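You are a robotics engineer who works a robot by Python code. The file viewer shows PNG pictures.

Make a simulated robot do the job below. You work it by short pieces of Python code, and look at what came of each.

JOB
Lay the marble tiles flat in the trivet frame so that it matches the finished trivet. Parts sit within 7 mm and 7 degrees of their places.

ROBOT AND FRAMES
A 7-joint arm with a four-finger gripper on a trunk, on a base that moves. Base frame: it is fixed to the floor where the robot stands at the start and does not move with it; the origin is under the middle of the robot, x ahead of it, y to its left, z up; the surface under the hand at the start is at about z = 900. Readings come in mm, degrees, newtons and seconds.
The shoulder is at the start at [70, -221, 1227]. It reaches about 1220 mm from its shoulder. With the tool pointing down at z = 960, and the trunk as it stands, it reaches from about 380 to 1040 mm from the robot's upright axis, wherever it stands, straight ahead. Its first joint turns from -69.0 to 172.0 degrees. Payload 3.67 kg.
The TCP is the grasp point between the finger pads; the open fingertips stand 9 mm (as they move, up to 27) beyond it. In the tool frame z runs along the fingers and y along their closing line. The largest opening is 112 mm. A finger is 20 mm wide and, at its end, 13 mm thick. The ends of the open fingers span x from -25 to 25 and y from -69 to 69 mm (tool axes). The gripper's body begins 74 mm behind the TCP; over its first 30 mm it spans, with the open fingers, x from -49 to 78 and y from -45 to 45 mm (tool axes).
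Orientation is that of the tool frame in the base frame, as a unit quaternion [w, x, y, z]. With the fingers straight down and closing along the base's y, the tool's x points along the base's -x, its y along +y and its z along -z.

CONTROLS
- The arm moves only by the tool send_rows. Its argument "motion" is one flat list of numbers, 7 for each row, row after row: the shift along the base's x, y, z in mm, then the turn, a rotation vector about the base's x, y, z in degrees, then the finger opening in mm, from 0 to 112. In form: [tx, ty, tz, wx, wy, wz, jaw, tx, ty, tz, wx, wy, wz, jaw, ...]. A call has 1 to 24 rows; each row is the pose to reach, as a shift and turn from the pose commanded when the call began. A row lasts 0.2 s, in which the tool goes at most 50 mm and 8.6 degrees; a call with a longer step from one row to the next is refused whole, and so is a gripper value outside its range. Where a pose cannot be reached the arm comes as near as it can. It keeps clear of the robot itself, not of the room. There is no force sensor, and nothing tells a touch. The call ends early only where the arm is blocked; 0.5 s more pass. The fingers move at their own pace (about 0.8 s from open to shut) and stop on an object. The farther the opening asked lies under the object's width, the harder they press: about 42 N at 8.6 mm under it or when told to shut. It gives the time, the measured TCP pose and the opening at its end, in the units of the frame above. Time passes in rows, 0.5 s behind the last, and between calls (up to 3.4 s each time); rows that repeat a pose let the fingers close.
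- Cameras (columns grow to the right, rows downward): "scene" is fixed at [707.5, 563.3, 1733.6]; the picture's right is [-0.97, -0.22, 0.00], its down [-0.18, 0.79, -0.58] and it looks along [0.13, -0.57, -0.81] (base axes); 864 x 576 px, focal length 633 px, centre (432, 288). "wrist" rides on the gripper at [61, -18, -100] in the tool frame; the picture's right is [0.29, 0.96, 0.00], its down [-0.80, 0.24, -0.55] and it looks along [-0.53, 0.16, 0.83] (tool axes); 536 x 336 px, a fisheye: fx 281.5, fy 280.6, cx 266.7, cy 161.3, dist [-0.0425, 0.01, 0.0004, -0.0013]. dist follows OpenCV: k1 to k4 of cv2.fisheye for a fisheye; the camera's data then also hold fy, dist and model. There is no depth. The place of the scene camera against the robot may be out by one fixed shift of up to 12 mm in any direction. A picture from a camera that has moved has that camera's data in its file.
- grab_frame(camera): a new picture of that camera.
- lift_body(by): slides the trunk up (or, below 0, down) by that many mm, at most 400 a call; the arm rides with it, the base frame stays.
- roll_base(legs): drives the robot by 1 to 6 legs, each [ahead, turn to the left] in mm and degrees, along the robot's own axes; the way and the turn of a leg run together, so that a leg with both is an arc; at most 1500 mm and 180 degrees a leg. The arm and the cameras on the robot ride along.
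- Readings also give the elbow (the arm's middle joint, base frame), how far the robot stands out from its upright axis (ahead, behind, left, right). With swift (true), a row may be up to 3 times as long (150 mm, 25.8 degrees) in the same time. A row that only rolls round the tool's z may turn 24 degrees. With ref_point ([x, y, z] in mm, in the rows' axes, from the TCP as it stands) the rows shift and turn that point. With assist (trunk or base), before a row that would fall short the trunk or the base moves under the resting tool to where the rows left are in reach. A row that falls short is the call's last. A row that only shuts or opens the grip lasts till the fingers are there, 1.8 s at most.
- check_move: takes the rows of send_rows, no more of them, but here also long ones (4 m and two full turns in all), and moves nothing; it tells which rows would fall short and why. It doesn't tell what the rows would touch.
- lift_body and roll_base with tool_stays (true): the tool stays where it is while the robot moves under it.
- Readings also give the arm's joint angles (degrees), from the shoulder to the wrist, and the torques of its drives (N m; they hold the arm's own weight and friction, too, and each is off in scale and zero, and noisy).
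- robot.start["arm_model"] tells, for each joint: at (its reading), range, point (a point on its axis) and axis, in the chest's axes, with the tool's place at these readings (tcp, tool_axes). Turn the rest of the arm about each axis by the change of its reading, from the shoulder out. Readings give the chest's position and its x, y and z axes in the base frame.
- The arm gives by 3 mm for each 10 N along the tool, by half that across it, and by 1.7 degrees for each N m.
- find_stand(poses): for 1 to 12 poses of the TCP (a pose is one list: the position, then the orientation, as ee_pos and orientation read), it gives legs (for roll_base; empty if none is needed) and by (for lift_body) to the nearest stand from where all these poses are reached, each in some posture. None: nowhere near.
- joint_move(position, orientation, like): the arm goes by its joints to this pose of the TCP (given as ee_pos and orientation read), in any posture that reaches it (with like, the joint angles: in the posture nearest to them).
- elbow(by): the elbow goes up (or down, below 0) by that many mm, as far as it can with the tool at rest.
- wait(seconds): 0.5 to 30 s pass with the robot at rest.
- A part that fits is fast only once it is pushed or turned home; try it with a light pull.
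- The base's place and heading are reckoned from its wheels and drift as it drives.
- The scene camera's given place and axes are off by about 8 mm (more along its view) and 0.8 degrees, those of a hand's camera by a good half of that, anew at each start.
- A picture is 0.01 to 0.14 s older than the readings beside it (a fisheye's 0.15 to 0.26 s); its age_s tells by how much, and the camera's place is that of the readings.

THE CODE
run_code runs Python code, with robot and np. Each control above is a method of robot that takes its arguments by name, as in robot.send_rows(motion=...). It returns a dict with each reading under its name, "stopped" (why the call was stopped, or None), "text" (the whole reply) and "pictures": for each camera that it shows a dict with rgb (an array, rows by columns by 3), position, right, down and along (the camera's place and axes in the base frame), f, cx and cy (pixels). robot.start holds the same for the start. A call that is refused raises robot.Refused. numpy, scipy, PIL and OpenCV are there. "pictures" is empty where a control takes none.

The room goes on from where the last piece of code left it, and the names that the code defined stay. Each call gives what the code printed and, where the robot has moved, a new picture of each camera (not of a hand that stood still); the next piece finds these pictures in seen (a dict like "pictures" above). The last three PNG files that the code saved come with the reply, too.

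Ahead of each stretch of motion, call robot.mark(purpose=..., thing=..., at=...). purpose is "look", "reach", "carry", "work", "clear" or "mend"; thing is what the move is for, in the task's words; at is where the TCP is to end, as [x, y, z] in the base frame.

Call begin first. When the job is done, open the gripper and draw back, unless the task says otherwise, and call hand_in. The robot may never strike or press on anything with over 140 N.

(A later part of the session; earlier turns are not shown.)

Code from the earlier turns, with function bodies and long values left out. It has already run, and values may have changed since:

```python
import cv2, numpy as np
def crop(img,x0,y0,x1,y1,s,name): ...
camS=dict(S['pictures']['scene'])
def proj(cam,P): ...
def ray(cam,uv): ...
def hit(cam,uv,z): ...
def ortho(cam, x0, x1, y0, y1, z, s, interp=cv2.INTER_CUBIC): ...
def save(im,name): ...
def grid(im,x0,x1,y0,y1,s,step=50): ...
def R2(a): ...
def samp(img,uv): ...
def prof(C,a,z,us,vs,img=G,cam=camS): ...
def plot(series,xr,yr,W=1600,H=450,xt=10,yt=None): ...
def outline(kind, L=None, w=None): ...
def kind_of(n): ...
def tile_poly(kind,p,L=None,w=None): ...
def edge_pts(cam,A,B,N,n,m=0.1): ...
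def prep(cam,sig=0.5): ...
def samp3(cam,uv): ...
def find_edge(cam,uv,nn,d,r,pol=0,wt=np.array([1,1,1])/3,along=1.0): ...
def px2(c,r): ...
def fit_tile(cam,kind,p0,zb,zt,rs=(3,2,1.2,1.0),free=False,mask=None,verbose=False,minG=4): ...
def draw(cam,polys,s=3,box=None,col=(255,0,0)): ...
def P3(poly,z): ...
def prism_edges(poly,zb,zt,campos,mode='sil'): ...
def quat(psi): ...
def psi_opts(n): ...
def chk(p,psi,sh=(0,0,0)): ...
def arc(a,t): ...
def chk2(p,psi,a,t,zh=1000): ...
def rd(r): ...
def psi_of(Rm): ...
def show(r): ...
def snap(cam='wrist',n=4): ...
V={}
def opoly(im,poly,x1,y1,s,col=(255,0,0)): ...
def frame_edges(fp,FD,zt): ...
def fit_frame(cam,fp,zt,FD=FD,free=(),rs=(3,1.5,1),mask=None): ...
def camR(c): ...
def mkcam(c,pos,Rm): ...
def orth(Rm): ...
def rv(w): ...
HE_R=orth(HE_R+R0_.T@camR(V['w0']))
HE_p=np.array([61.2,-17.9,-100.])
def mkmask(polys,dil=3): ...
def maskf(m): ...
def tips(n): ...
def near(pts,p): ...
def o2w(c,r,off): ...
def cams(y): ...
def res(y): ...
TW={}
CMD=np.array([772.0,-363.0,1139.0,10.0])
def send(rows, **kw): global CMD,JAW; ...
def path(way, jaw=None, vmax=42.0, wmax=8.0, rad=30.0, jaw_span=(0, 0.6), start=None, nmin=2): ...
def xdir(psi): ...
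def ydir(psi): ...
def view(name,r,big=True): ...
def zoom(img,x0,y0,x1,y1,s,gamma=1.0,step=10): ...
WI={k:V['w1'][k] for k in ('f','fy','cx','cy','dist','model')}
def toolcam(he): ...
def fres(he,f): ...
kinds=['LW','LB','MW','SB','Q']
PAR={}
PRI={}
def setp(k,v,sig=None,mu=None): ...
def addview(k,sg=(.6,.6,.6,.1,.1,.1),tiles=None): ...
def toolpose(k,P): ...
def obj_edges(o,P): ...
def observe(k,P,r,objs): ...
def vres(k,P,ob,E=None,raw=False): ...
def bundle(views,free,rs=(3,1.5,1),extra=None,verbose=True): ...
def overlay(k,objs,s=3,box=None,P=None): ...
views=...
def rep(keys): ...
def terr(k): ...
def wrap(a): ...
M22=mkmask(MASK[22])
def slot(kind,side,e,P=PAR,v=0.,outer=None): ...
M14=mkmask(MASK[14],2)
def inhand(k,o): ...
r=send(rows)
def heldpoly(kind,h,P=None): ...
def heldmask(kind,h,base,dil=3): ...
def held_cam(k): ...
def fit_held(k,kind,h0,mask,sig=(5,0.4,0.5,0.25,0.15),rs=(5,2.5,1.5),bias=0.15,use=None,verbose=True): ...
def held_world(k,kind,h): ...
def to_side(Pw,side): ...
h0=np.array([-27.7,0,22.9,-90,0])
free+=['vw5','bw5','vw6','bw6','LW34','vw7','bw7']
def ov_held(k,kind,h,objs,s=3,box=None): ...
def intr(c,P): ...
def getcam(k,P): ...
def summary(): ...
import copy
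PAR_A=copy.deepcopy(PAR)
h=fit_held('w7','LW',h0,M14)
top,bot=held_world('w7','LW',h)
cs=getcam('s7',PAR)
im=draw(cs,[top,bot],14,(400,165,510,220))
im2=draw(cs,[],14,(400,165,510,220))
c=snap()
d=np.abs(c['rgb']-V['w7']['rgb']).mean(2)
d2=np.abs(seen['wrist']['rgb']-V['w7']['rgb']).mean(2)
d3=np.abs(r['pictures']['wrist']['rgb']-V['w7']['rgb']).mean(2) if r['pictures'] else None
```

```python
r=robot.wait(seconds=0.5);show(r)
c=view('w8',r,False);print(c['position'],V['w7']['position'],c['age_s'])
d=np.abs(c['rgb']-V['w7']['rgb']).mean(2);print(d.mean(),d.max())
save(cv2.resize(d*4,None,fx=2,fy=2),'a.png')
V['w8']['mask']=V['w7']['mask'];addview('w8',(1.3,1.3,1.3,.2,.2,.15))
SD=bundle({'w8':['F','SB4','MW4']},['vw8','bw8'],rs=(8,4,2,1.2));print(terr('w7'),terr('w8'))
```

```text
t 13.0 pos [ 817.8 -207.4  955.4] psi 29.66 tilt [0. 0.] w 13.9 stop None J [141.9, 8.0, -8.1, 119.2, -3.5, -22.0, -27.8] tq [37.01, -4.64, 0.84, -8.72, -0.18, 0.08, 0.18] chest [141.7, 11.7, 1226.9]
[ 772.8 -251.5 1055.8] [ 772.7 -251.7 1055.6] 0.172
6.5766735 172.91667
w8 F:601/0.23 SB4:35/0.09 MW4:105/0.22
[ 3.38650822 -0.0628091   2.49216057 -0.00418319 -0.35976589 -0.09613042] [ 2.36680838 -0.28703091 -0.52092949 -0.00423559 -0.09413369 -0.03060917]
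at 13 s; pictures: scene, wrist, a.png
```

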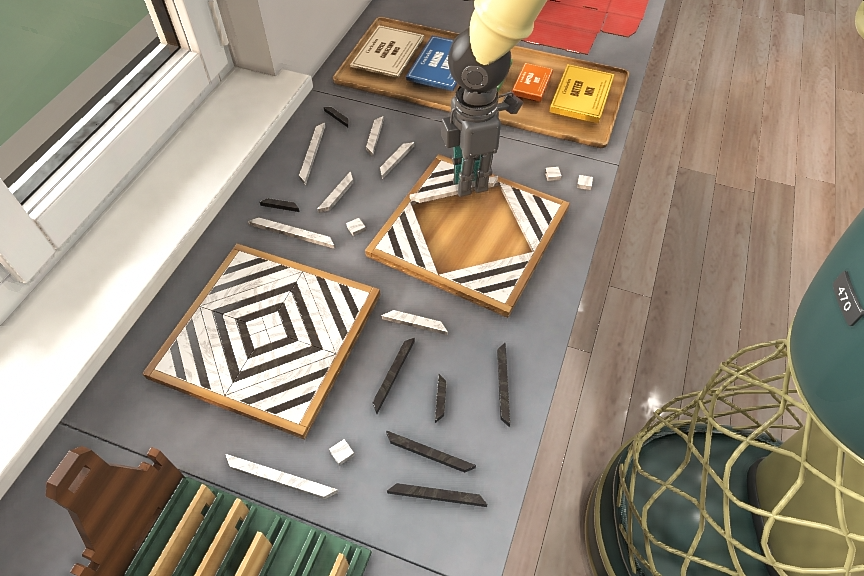

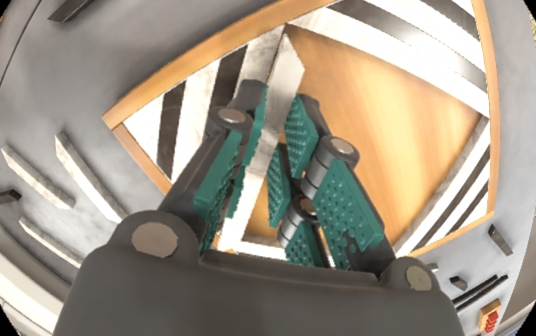

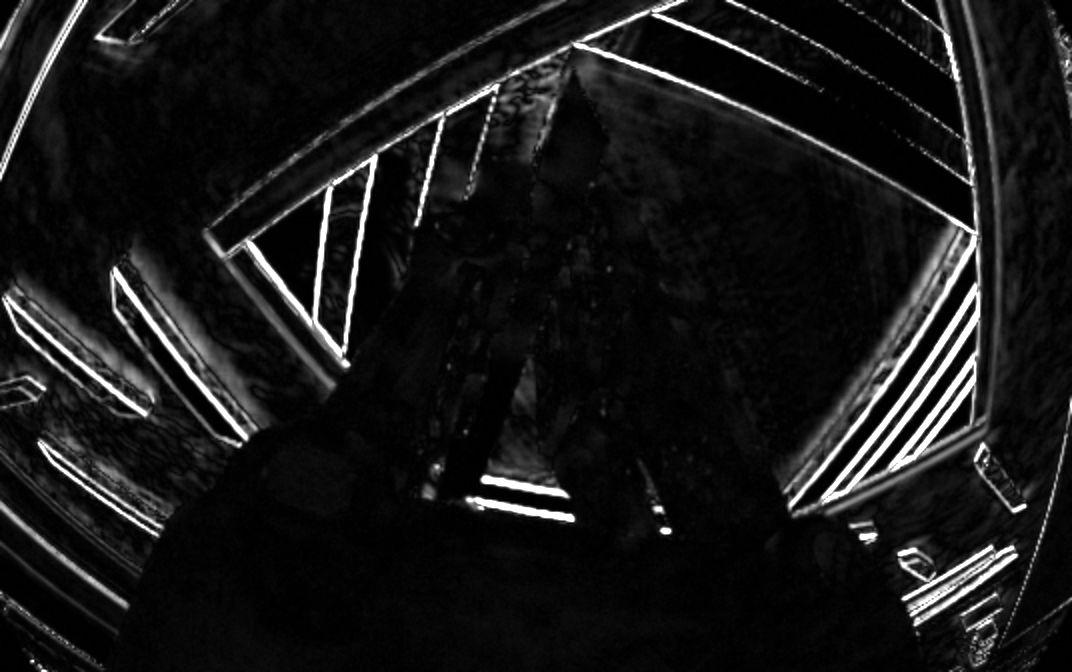

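```python
for k in ('w2','w4','w6','w7'): PRI['v'+k]=(np.zeros(6),np.array([3,3,4,.4,.4,.5]))
PRI['vw1']=(np.zeros(6),np.array([2,1,.7,.15,.15,.3]))
for k in ('w3','w5','w8'): PRI['v'+k]=(np.zeros(6),np.array([.7,.7,.7,.1,.1,.1]))
PRI['vw0']=(np.zeros(6),np.array([2,2,.7,.1,.1,.3]))
views['w8']=['F','SB4','MW4'];free+=['vw8','bw8']
def summary():
    rep(['he','fg','sc','z','fp','fd']+['d'+k for k in kinds]+['vw%d'%i for i in range(0,9)])
    print('contact tip',toolpose('w3',PAR)[0][2]-PAR['z'][0]-PAR['z'][1],'c',2*PAR['fd'][0]-PAR['dLW'][0])
    h0[2]=inhand('w5','LW34')[0][2]
    h=fit_held('w8','LW',h0,M14);print(terr('w8'),terr('w5'));print(np.round(to_side(held_world('w8','LW',h)[1],-1),2),PAR['fd'][0]);return h
SD=bundle(views,free,rs=(1.2,1.2),verbose=False);h=summary()
contact=lambda P:np.array([(toolpose('w3',P)[0][2]-P['z'][0]-P['z'][1]-P['fg'][3]-0.2)/0.6])
SD=bundle(views,free,rs=(1.2,1.2),verbose=False,extra=contact);h=summary()
```

```text
he [ 3.8  -1.72 -5.46  0.    0.04 -0.05] +- [0.26 0.19 0.61 0.06 0.06 0.07]
fg [14.94 19.96  9.11 26.72 -0.02] +- [0.08 0.14 0.49 0.58 0.15]
sc [  2.86  -7.64 -21.97   0.37   0.11  -0.01] +- [1.75 2.34 2.   0.07 0.05 0.1 ]
z [897.47   9.72  18.17] +- [0.89 0.24 0.26]
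fp [ 803.43 -129.89   29.8 ] +- [0.63 0.64 0.09]
fd [ 80.77  95.63 107.78 123.46 135.47] +- [0.21 0.24 0.27 0.31 0.34]
dLW [158.99  13.89] +- [0.47 0.09]
dLB [130.06  12.01] +- [0.61 0.21]
dMW [103.74  14.66] +- [0.46 0.17]
dSB [71.83 11.61] +- [0.64 0.25]
dQ [23.64 23.94] +- [0.12 0.12]
vw0 [ 2.88  1.94  0.66  0.05 -0.11  0.2 ] +- [0.83 0.83 0.6  0.09 0.09 0.11]
vw1 [ 2.35  0.54 -0.24  0.08  0.08  0.11] +- [0.54 0.49 0.52 0.08 0.08 0.07]
vw2 [0.85 0.1  0.36 0.01 0.06 0.11] +- [0.43 0.42 0.42 0.07 0.08 0.07]
vw3 [-0.91 -0.93  0.85 -0.09 -0.09  0.  ] +- [0.42 0.42 0.41 0.06 0.07 0.07]
vw4 [ 0.09  2.76 -1.05 -0.04 -0.38 -0.1 ] +- [0.74 0.97 0.63 0.09 0.2  0.18]
vw5 [-0.66  0.48 -1.17  0.03  0.07  0.  ] +- [0.49 0.53 0.43 0.07 0.09 0.08]
vw6 [-0.61  1.96  0.1  -0.01 -0.1   0.  ] +- [0.96 1.35 1.19 0.15 0.2  0.19]
vw7 [ 2.29  0.45  3.26 -0.1   0.35 -0.04] +- [0.52 0.46 0.38 0.07 0.07 0.07]
vw8 [1.06 0.08 0.03 0.   0.07 0.05] +- [0.52 0.46 0.38 0.06 0.06 0.06]
contact tip 28.818111176460413 c 2.5614144738738673
held [-27.57  -0.02  22.98 -89.94  -0.01] +- [0.16 0.09 0.29 0.08 0.13] [([-0.7, 0.7], 5, -0.15, 0.51), ([-0.0, 1.0], 51, 0.0, 0.15), ([0.7, 0.7], 20, 0.01, 0.2)]
[ 2.34417836  0.01071846  0.05228582  0.01355444 -0.10254014 -0.06886442] [ 0.55693979  0.78644957 -0.86720396 -0.00197559  0.02648178  0.31726395]
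[[ 80.82 -77.07   7.35]
 [ 81.15  81.92   6.97]
 [ 67.24  68.06   7.  ]
 [ 66.96 -63.15   7.31]] 80.77378143701623
he [ 4.03 -1.78 -5.84  0.    0.05 -0.05] +- [0.23 0.18 0.59 0.06 0.06 0.07]
fg [14.99 20.02  9.12 27.01  0.13] +- [0.08 0.14 0.49 0.56 0.13]
sc [  2.69  -9.04 -22.9    0.35   0.12  -0.01] +- [1.73 2.23 1.93 0.06 0.05 0.1 ]
z [898.26   9.73  18.1 ] +- [0.8  0.24 0.26]
fp [ 802.9  -130.32   29.8 ] +- [0.57 0.61 0.09]
fd [ 80.64  95.47 107.6  123.25 135.25] +- [0.2  0.23 0.25 0.29 0.32]
dLW [158.63  13.84] +- [0.44 0.09]
dLB [129.81  11.99] +- [0.6  0.21]
dMW [103.53  14.63] +- [0.45 0.17]
dSB [71.69 11.59] +- [0.64 0.25]
dQ [23.58 23.89] +- [0.12 0.11]
vw0 [ 3.16  2.14  0.61  0.05 -0.11  0.2 ] +- [0.81 0.83 0.6  0.09 0.09 0.11]
vw1 [ 2.25  0.69 -0.42  0.08  0.08  0.11] +- [0.53 0.48 0.51 0.08 0.08 0.07]
vw2 [0.95 0.07 0.39 0.01 0.05 0.11] +- [0.43 0.42 0.42 0.07 0.08 0.07]
vw3 [-0.76 -0.91  0.82 -0.07 -0.1  -0.  ] +- [0.42 0.42 0.41 0.06 0.07 0.07]
vw4 [ 0.23  2.7  -0.96 -0.04 -0.39 -0.11] +- [0.73 0.96 0.63 0.09 0.2  0.18]
vw5 [-0.53  0.43 -1.02  0.02  0.06 -0.01] +- [0.48 0.53 0.43 0.07 0.09 0.08]
vw6 [-0.46  1.9   0.21 -0.01 -0.11 -0.01] +- [0.96 1.35 1.18 0.15 0.2  0.19]
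vw7 [ 1.99  0.4   3.36 -0.1   0.35 -0.04] +- [0.5  0.46 0.38 0.07 0.07 0.07]
vw8 [ 0.78  0.04  0.14 -0.    0.07  0.04] +- [0.5  0.46 0.37 0.06 0.06 0.06]
contact tip 27.997911399723364 c 2.650849579561452
held [-27.14  -0.1   22.39 -89.95  -0.02] +- [0.16 0.09 0.3  0.08 0.13] [([-0.7, 0.7], 4, -0.2, 0.58), ([-0.0, 1.0], 51, 0.0, 0.15), ([0.7, 0.7], 20, 0.01, 0.2)]
[ 2.05695619 -0.03051925  0.15662104  0.01029841 -0.0974494  -0.07083598] [ 0.68011339  0.73705584 -0.71881003 -0.01110381  0.03363637  0.31362104]
[[ 80.66 -76.91   7.33]
 [ 81.    81.72   6.95]
 [ 67.12  67.9    6.98]
 [ 66.85 -63.04   7.29]] 80.64099124020126
at 13 s; pictures: none, as the robot has not moved
```

```python
def hstate(k,kind,h,side):
    # outer face u at mid, v centre, yaw error, bottom z (min, max) over frame top
    b=to_side(held_world(k,kind,h)[1],side);o=b[np.argsort(-b[:,0])[:2]];o=o[np.argsort(o[:,1])]
    m=o.mean(0);yaw=-np.degrees(np.arctan2(o[1,0]-o[0,0],o[1,1]-o[0,1]))
    return np.array([m[0],m[1],yaw,b[:,2].mean(),b[:,2].max()-b[:,2].min()])
def corr(k,st,side,u,v,z,yaw=0.):
    # commanded pose that brings the held tile from state st to (u,v,yaw,z)
    fp=PAR['fp'];Rs=R2(fp[2]+90*side);p=toolpose(k,PAR)[0]
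    m0=fp[:2]+Rs@st[:2];m1=fp[:2]+Rs@np.array([u,v]);da=yaw-st[2]
    p1=m1+R2(da)@(p[:2]-m0)
    return V[k]['cmd']+np.r_[p1-p[:2],z-st[3],da]
st=hstate('w8','LW',h,-1);print(st)
H=PAR['fd'][0]
t1=corr('w8',st,-1,H-1.5,0,-3.2);print(t1-CMD)
z0=CMD[2]
rows=[[t1[0],t1[1],z0-2,t1[3],10],[t1[0],t1[1],z0-5,t1[3],10],[t1[0],t1[1],z0-8.5,t1[3],10],list(t1)+[10],list(t1)+[10]]
r=send(rows)
def frame_view(name,r,kind,h,base,objs=['F'],big=True,rs=(5,2.5,1.2)):
    view(name,r,big);V[name]['mask']=heldmask(kind,h,base) if kind else base;addview(name,(1.5,1.5,1.5,.12,.12,.2))
    global SD
    SD=bundle({name:objs},['v'+name,'b'+name],rs=rs);print('terr',np.round(terr(name),2),'sd',np.round(SD['v'+name],2))
frame_view('w9',r,'LW',h,M14)
h=fit_held('w9','LW',h0,M14);st=hstate('w9','LW',h,-1);print(np.round(st,2),H)
save(ov_held('w9','LW',h,['F'],12,(235,5,345,105)),'b.png')
```

```text
[80.83084627  2.40175368 -0.12070544  7.13666658  0.37440558]
[ -2.90849077   0.21600606 -10.33666658   0.12070544]
t 14.3 cmd [ 813.19 -206.34  945.16   29.84] err [-0.19  0.54  0.24 -0.19] tilt [0. 0.] w 13.9 stop None
   J [141.0, 8.1, -8.0, 119.6, -3.5, -20.7, -27.7] tq [36.16, -4.79, 0.73, -8.1, -0.18, 0.09, 0.18] chest z 1226.9
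w9 F:607/0.23
terr [ 1.71 -0.79  0.58 -0.12 -0.02 -0.07] sd [0.06 0.06 0.11 0.05 0.05 0.04]
held [-27.14  -0.12  22.28 -89.91   0.  ] +- [0.16 0.09 0.29 0.07 0.13] [([-0.7, 0.7], 6, -0.14, 0.54), ([-0.0, 1.0], 55, 0.01, 0.14), ([0.7, 0.7], 20, 0.01, 0.19)]
[79.73 -0.66 -0.17 -2.63  0.14] 80.64099124020126
at 14 s; pictures: scene, wrist, w.png, b.png
```

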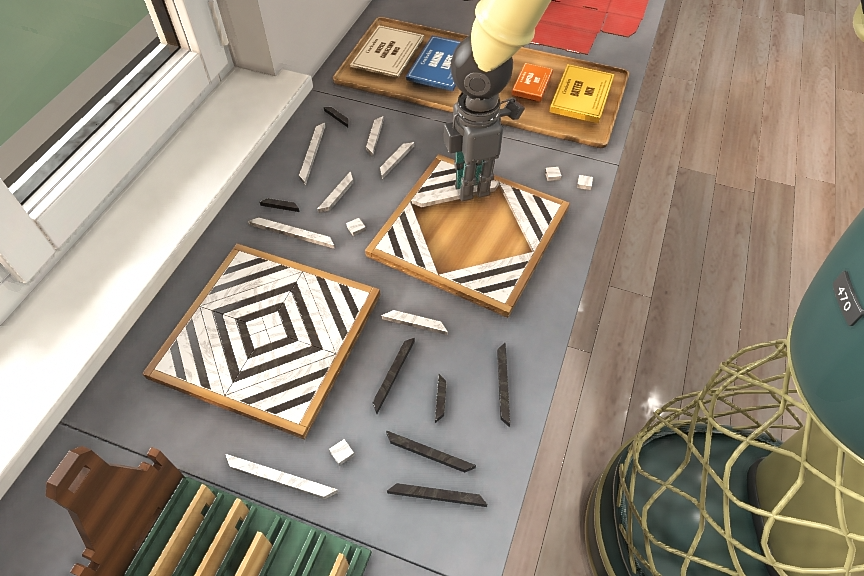

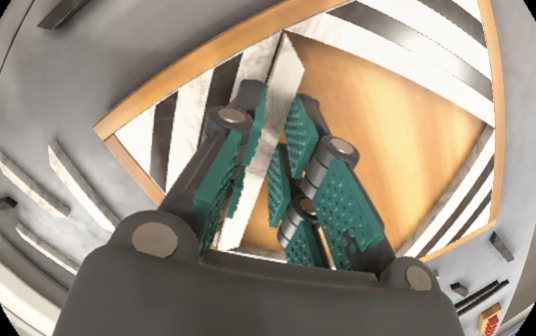

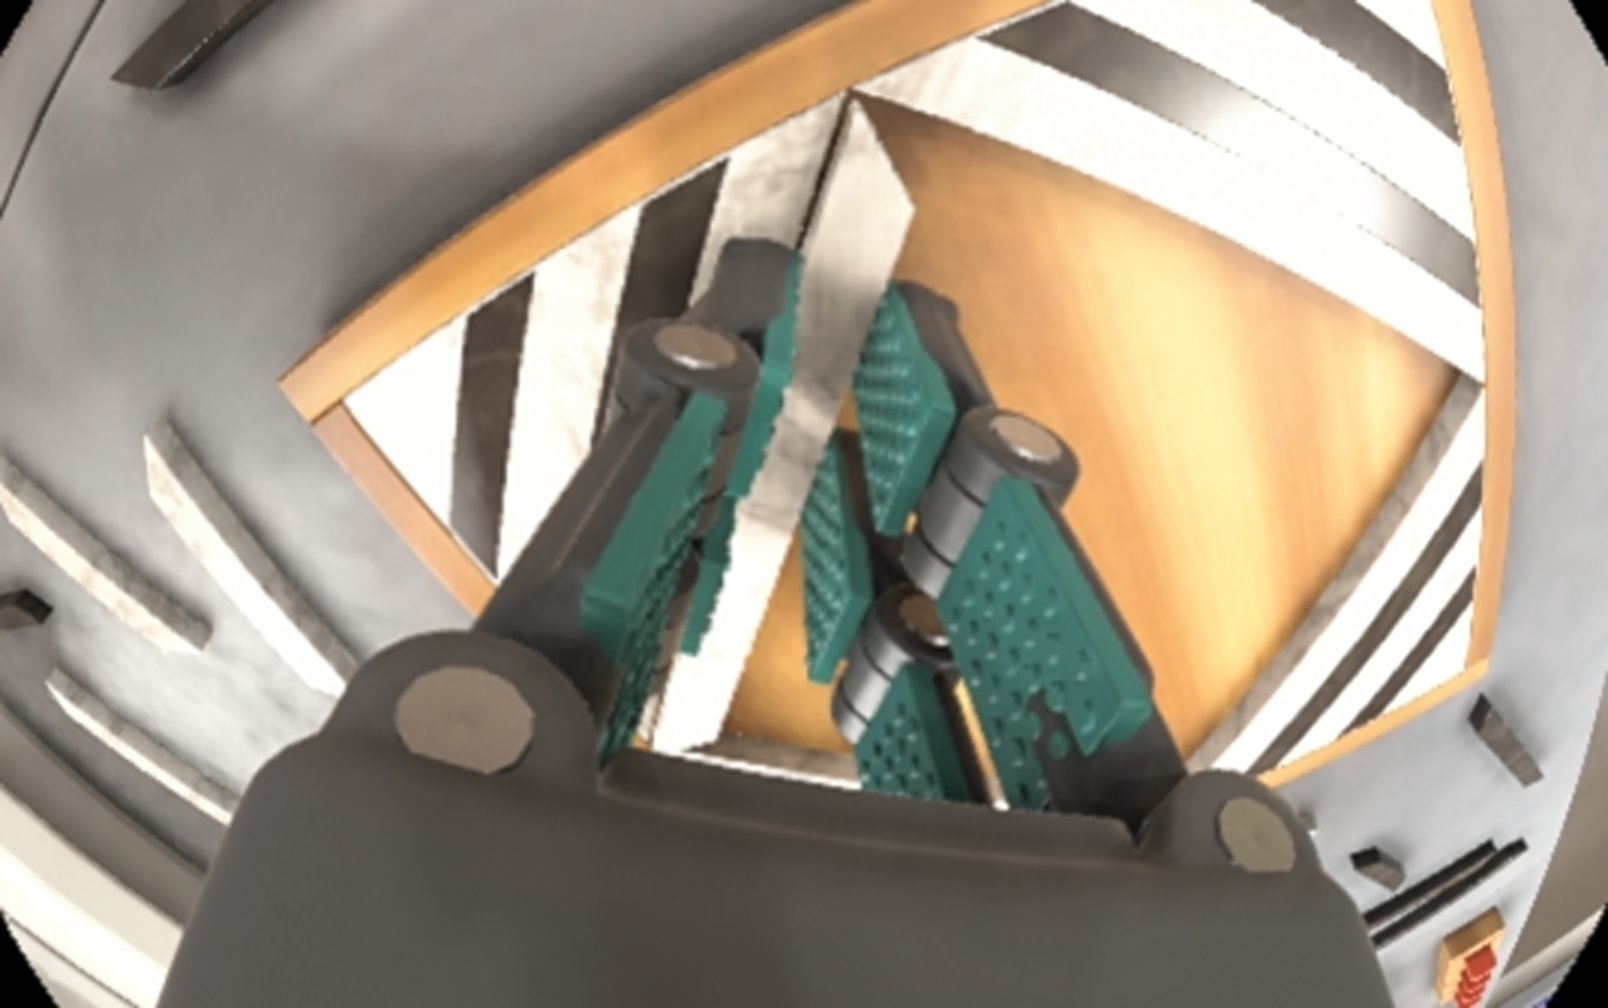

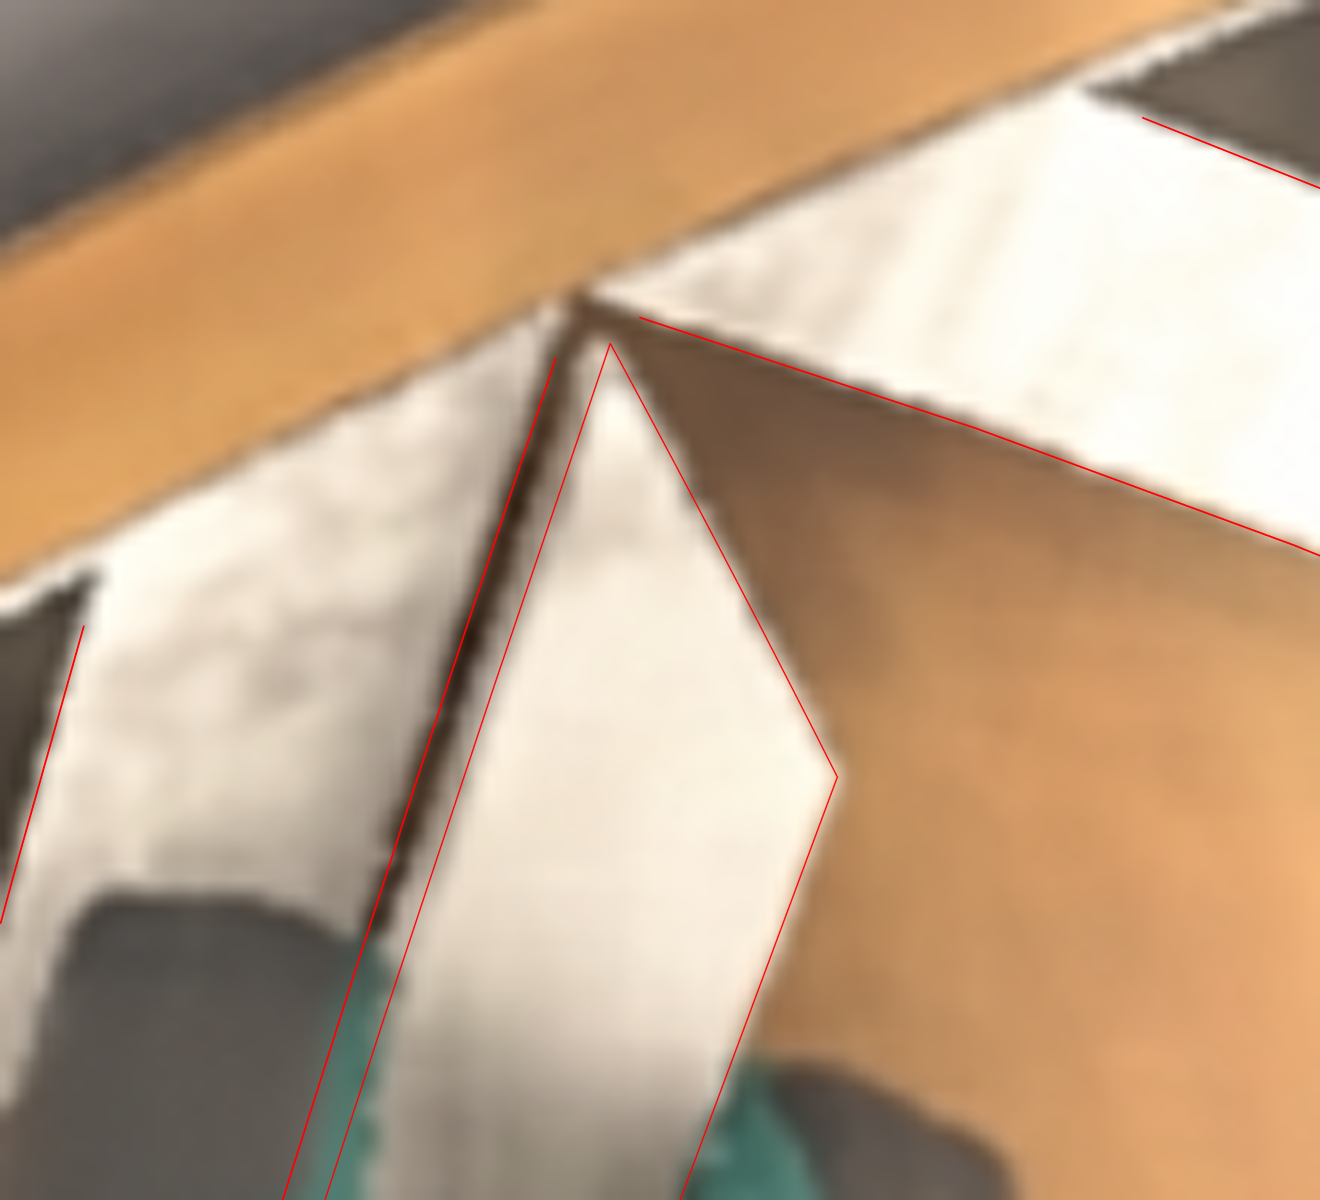

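```python
t1=corr('w9',st,-1,H+0.15,0,-3.8);print(t1-CMD)
r=send([list(t1)+[10],list(t1)+[10]])
robot.mark(purpose='clear',thing='long white marble tile',at=[float(v) for v in t1[:3]])
r=send([list(t1)+[22],list(t1)+[22]])
hd=h.copy();hd[2]+=5
frame_view('w10',r,'LW',hd,M22)
V['s10']=snap('scene');crop(np.clip(V['s10']['rgb'],0,255).astype(np.uint8),390,140,560,260,8,'a.png')
```

```text
[ 1.1262462  -0.67253857 -1.16582305  0.16984461]
t 14.9 cmd [ 814.32 -207.01  944.     30.01] err [ 1.88 -0.39  0.7  -0.22] tilt [0. 0.] w 13.9 stop None
   J [140.8, 8.2, -8.0, 119.2, -3.6, -20.9, -27.8] tq [36.88, -3.97, -0.66, -8.94, -0.33, -0.23, 0.28] chest z 1226.9
t 15.9 cmd [ 814.32 -207.01  944.     30.01] err [-0.42  1.31  0.8   0.12] tilt [ 0.03 -0.11] w 21.5 stop None
   J [140.9, 8.2, -8.0, 119.4, -3.8, -20.8, -28.0] tq [37.23, -5.09, -0.66, -8.26, -0.47, 0.11, 0.15] chest z 1226.9
w10 F:558/0.23
terr [ 1.03  0.34  1.53  0.21 -0.02 -0.12] sd [0.06 0.07 0.12 0.05 0.05 0.04]
at 16 s; pictures: scene, wrist, w.png, a.png
```

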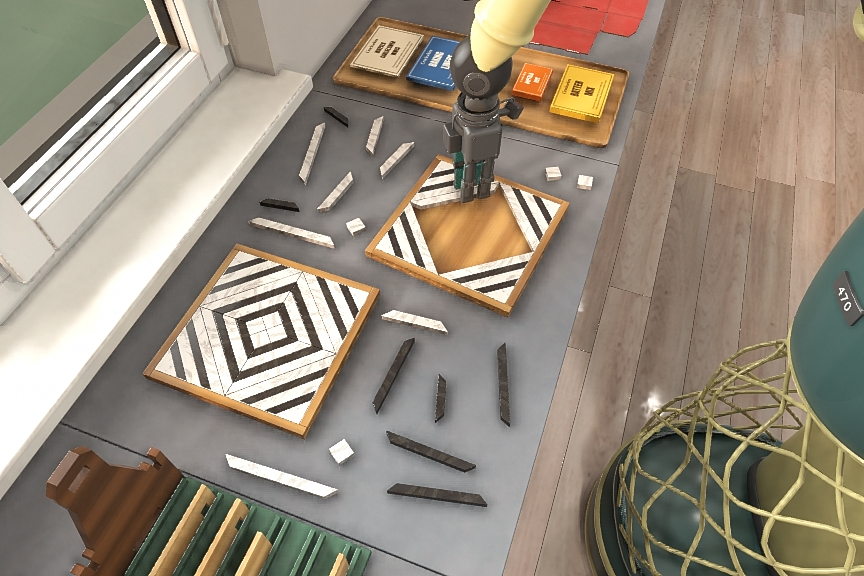

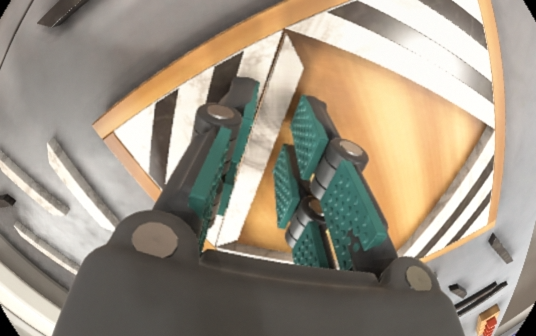

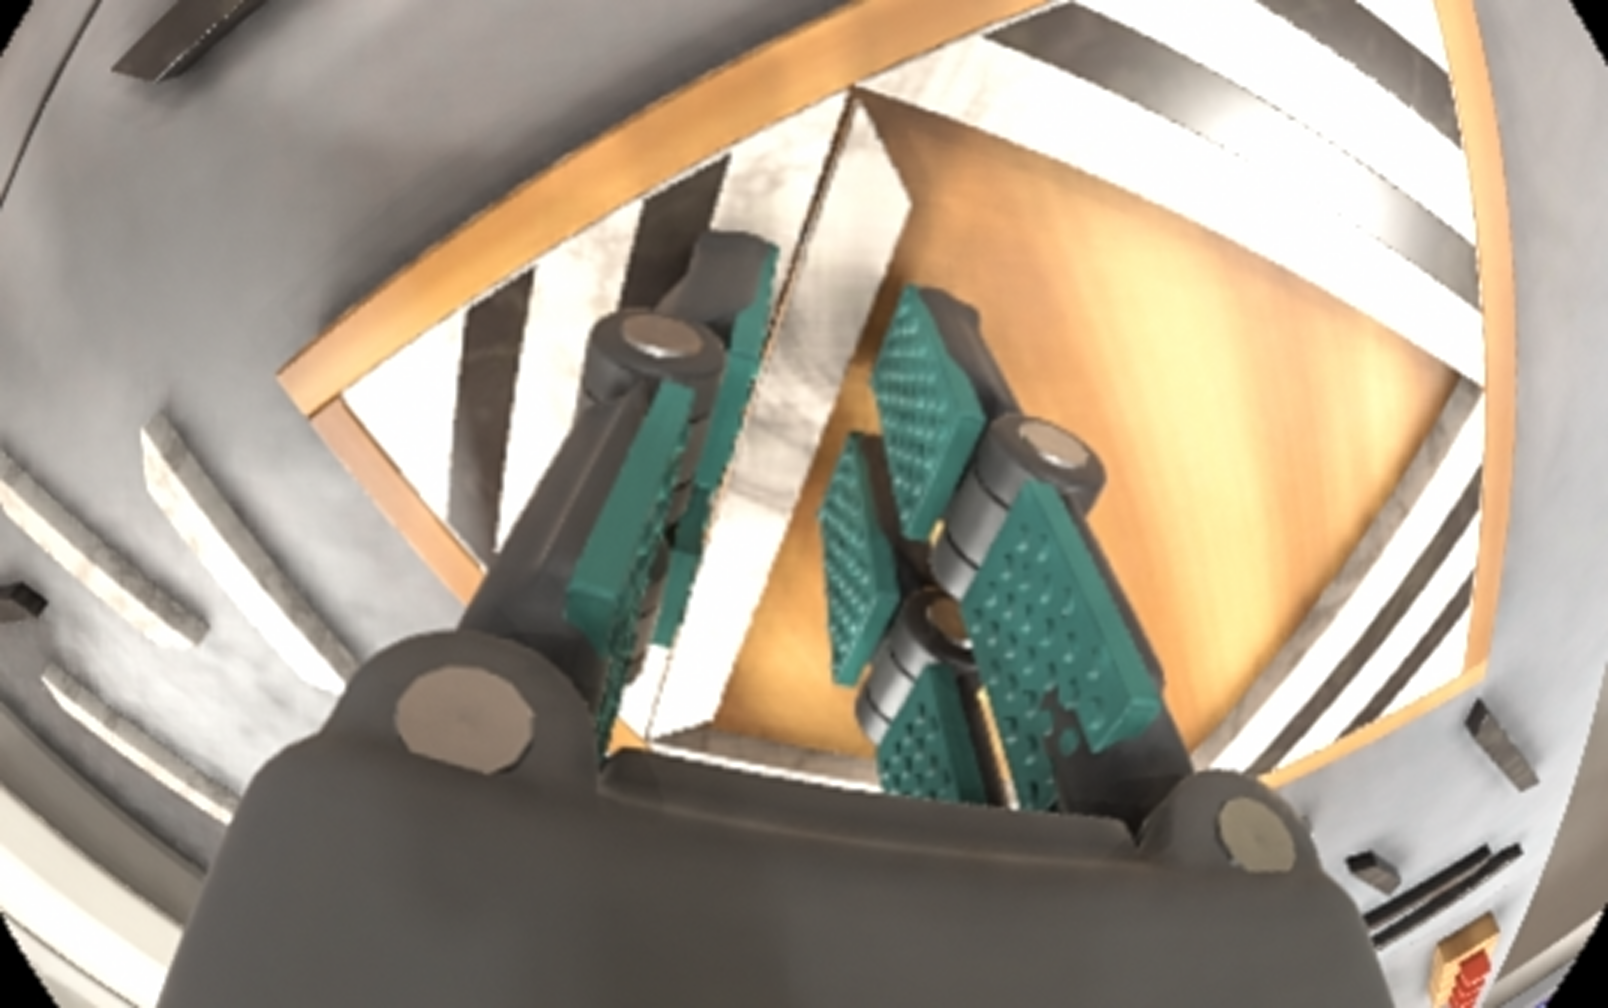

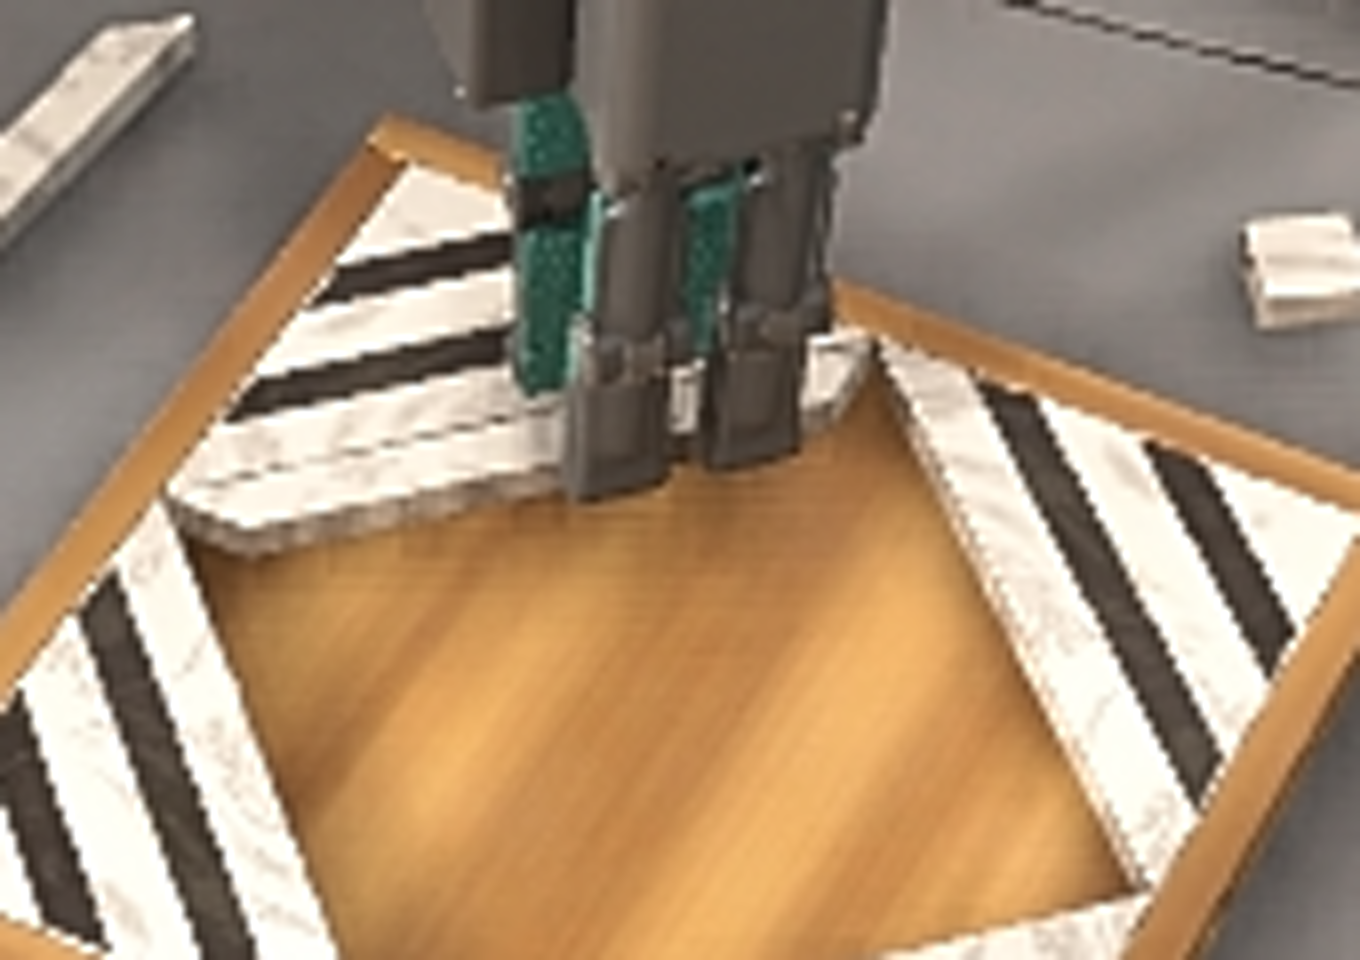

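```python
PL={}   # placed name -> (kind, side); PAR[name]=(u_outer,v,dyaw)
_obj_edges=obj_edges
def placed_pose(o,P):
    kind,side=PL[o];u,v,a=P[o][:3];fp=P['fp'];A=fp[2]+90*side
    return np.r_[fp[:2]+R2(A)@np.array([u,v])-R2(A+a)[:,0]*P['d'+kind][1]/2,A+a]
def obj_edges(o,P):
    if o in PL:
        k=PL[o][0];d=P['d'+k];zt=P['z'][0]+P['z'][2];poly=tile_poly(k,placed_pose(o,P),d[0],d[1]);nx=np.roll(poly,-1,0);t=nx-poly;t/=np.linalg.norm(t,axis=1)[:,None]
        N=np.c_[t[:,1],-t[:,0],np.zeros(4)]
        return np.r_[P3(poly,zt),P3(poly,zt-P['z'][1])],np.r_[P3(nx,zt),P3(nx,zt-P['z'][1])],np.r_[N,N]
    return _obj_edges(o,P)
SKIP={}  # object -> edges not to use
def observe(k,P,r,objs):
    cam=getcam(k,P);mf=maskf(V[k]['mask']) if (k!='s' and V[k].get('mask') is not None) else (lambda q:np.ones(len(q),bool));out=[]
    b=P['b'+k]
    for o in objs:
        A,B,N=obj_edges(o,P);L=[];kind=None if o=='F' else (PL[o][0] if o in PL else kind_of(o))
        skip=(V[k].get('skip',{}) if k!='s' else {}).get(o,())
        for e in range(len(A)):
            if (e if o=='F' else e%4) in skip: continue
            vis=N[e]@(cam['position']-A[e])>0;wt=np.array([1,1,1])/3;bi=0;ming=8
            if o=='F':
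                pol=[-1,1,-1,1,1][e%5];wt=np.array([0,0,1.]);m=0.02;ming=15
                if e%5==4: vis=not vis
            elif kind in('LB','SB'):
                if (e>=4)!=vis: continue
                pol=1;bi=1;ming=6;m=min(0.25,2.5/np.linalg.norm(B[e]-A[e]))
            else:
                if e>=4: continue
                pol=-1;m=min(0.25,2.5/np.linalg.norm(B[e]-A[e]))
                if o in PL: wt=np.array([0,.3,.7])
            mid=(A[e]+B[e])/2-cam['position']
            if mid@cam['along']<0.3*np.linalg.norm(mid): continue
            if k[0]!='s' and np.linalg.norm(mid)>520: continue
            n=int(np.clip(np.linalg.norm(proj(cam,A[e])-proj(cam,B[e]))/2.0,4,80))
            Pp,uv,nn,d=edge_pts(cam,A[e],B[e],N[e],n,m);ok=mf(uv)
            if ok.sum()<3: continue
            q,g=find_edge(cam,uv-nn*pol*b[bi],nn,d,r,pol,wt);ok&=(g>ming)
            if ok.sum()<3: continue
            ok&=g>0.5*np.median(g[ok]);c=ok.sum()
            w=1.0 if not(vis and bi==0 and (o!='F' or e%5==4)) else 0.4
            L.append((np.full(c,e),np.linspace(m,1-m,n)[ok],q[ok],nn[ok],np.full(c,pol),np.full(c,bi),np.full(c,w/np.sqrt(1+c/12))))
        if L: out.append((o,)+tuple(np.concatenate([l[i] for l in L]) for i in range(7)))
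    return out
def scene_frame(k,maskpoly=None):
    # frame pose from a scene picture (stripes only)
    V[k]['mask']=None;V[k]['skip']={'F':(4,9,14,19)};setp('b'+k,PAR['bs'],0.05)
    old=PAR['fp'].copy();bundle({k:['F']},['fp'],rs=(1.5,1),verbose=False);new=PAR['fp'].copy();PAR['fp']=old;return new
V['s0']=dict(camS);print(scene_frame('s0')-PAR['fp'],scene_frame('s7')-PAR['fp'],scene_frame('s10')-PAR['fp'])
PL['PA']=('LW',-1);setp('PA',[H-0.3,0,0],[2,2,1])
V['w10']['mask']=M22;V['w10']['skip']={'F':(19,),'PA':(0,)}
SD=bundle({'w10':['F','PA']},['vw10','bw10','PA'],rs=(3,1.5,1.2));rep(['PA']);print(H,terr('w10'))
save(overlay('w10',['F','PA'],7,(190,10,330,270)),'a.png')
```

```text
[-0.01379813 -0.00556512  0.00265272] [ 0.00498863 -0.04282462 -0.01535396] [-0.01946174  0.00147221  0.02856253]
w10 F:562/0.21 PA:108/0.19
PA [79.61  0.53 -0.43] +- [0.09 0.13 0.08]
80.64099124020126 [ 1.12519598  0.43581467  1.65960749  0.2365555  -0.0631527  -0.19506532]
at 16 s; pictures: a.png
```

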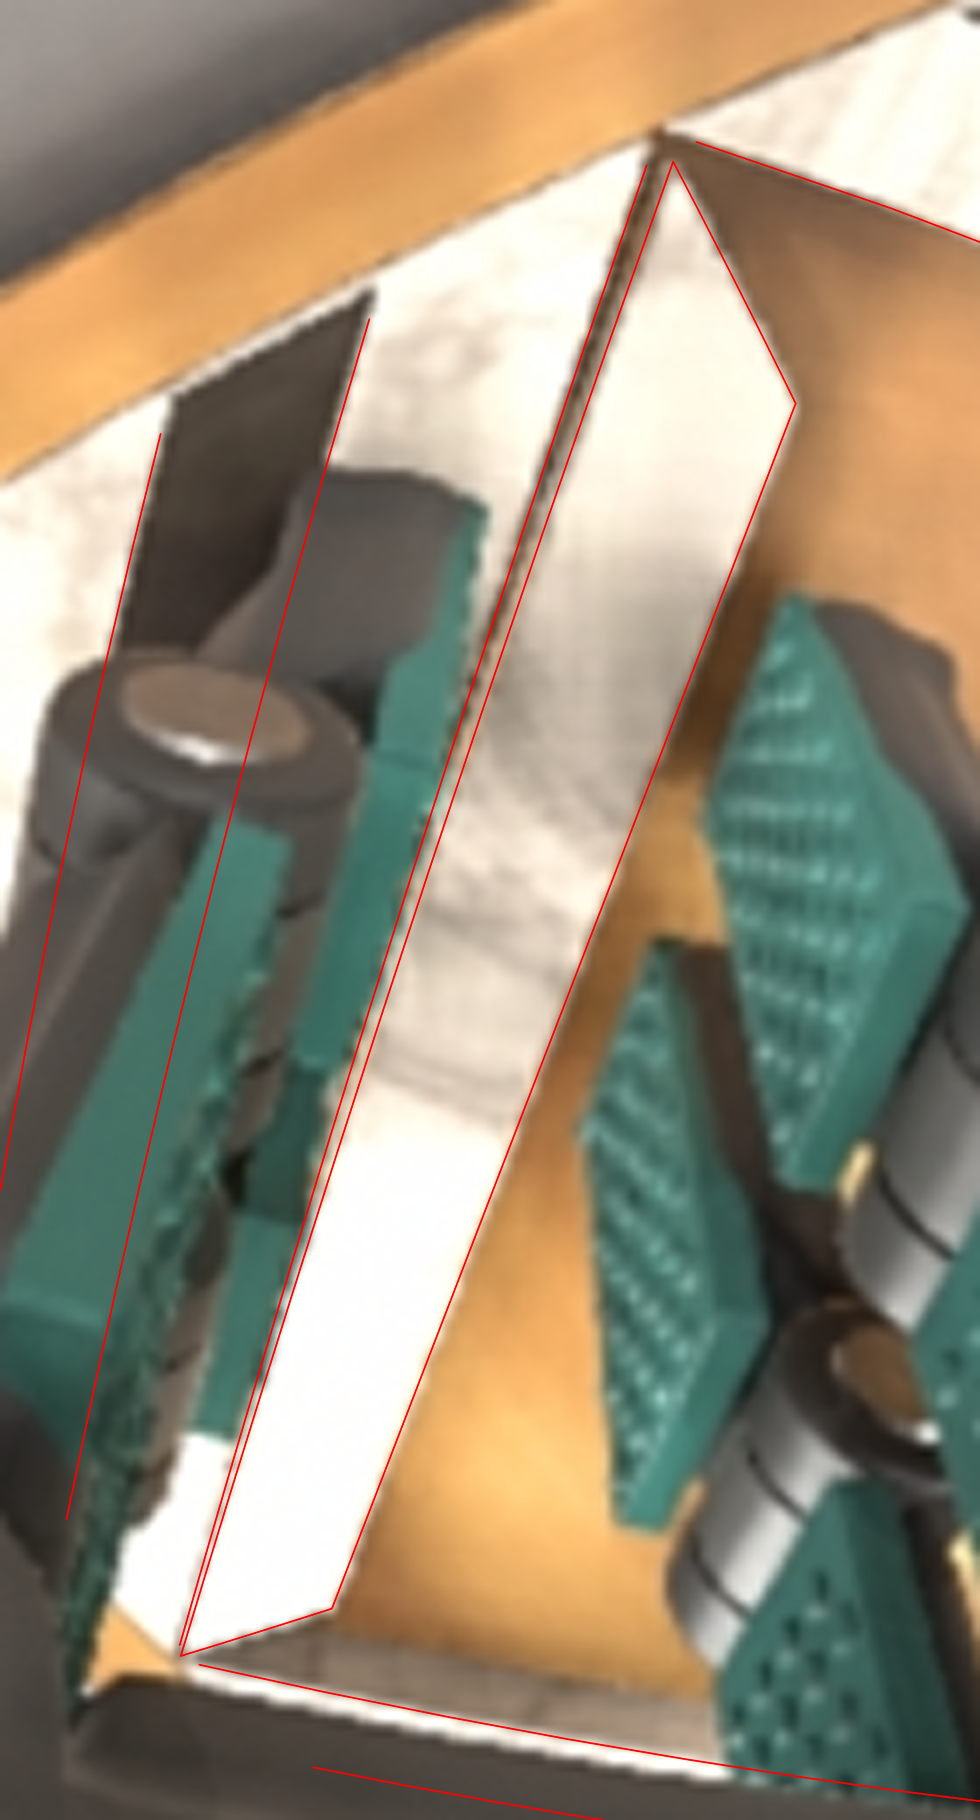

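```python
cs=getcam('s',PAR);zT=PAR['z'][0]
o=ortho(cs,900,1400,-500,400,zT,1.7);im=grid(o,900,1400,-500,400,1.7)
for n in TW: opoly(im,tile_poly(kind_of(n),PAR[n]),1400,400,1.7)
save(im,'a.png')
def check(way):
    m=[]
    for w in way: m+=[w[0]-CMD[0],w[1]-CMD[1],w[2]-CMD[2],0,0,w[3]-CMD[3],22]
    return robot.check_move(motion=[float(v) for v in m])['text']
for n,sg in(('LW3',-1),('LW2',-1),('LW1',1),('SB2',-1),('SB3',-1)):
    p=PAR[n];psi=wrap(p[2]+90*sg);g=p[:2]+xdir(psi)*19
    print(n,np.round(p,1),round(psi,1),check([[CMD[0],CMD[1],980,CMD[3]],[g[0],g[1],980,psi],[g[0],g[1],930,psi]]))
```

```text
LW3 [1122.5 -249.8 -174.3] 95.7 every row is in reach
LW2 [1090.7  -61.1   84. ] -6.0 every row is in reach
LW1 [963.4 333.9 -94.2] -4.2 every row is in reach
SB2 [1131.9 -114.7   90.9] 0.9 every row is in reach
SB3 [1108.  -358.1   58.7] -31.3 every row is in reach
at 16 s; pictures: scene, wrist, a.png
```

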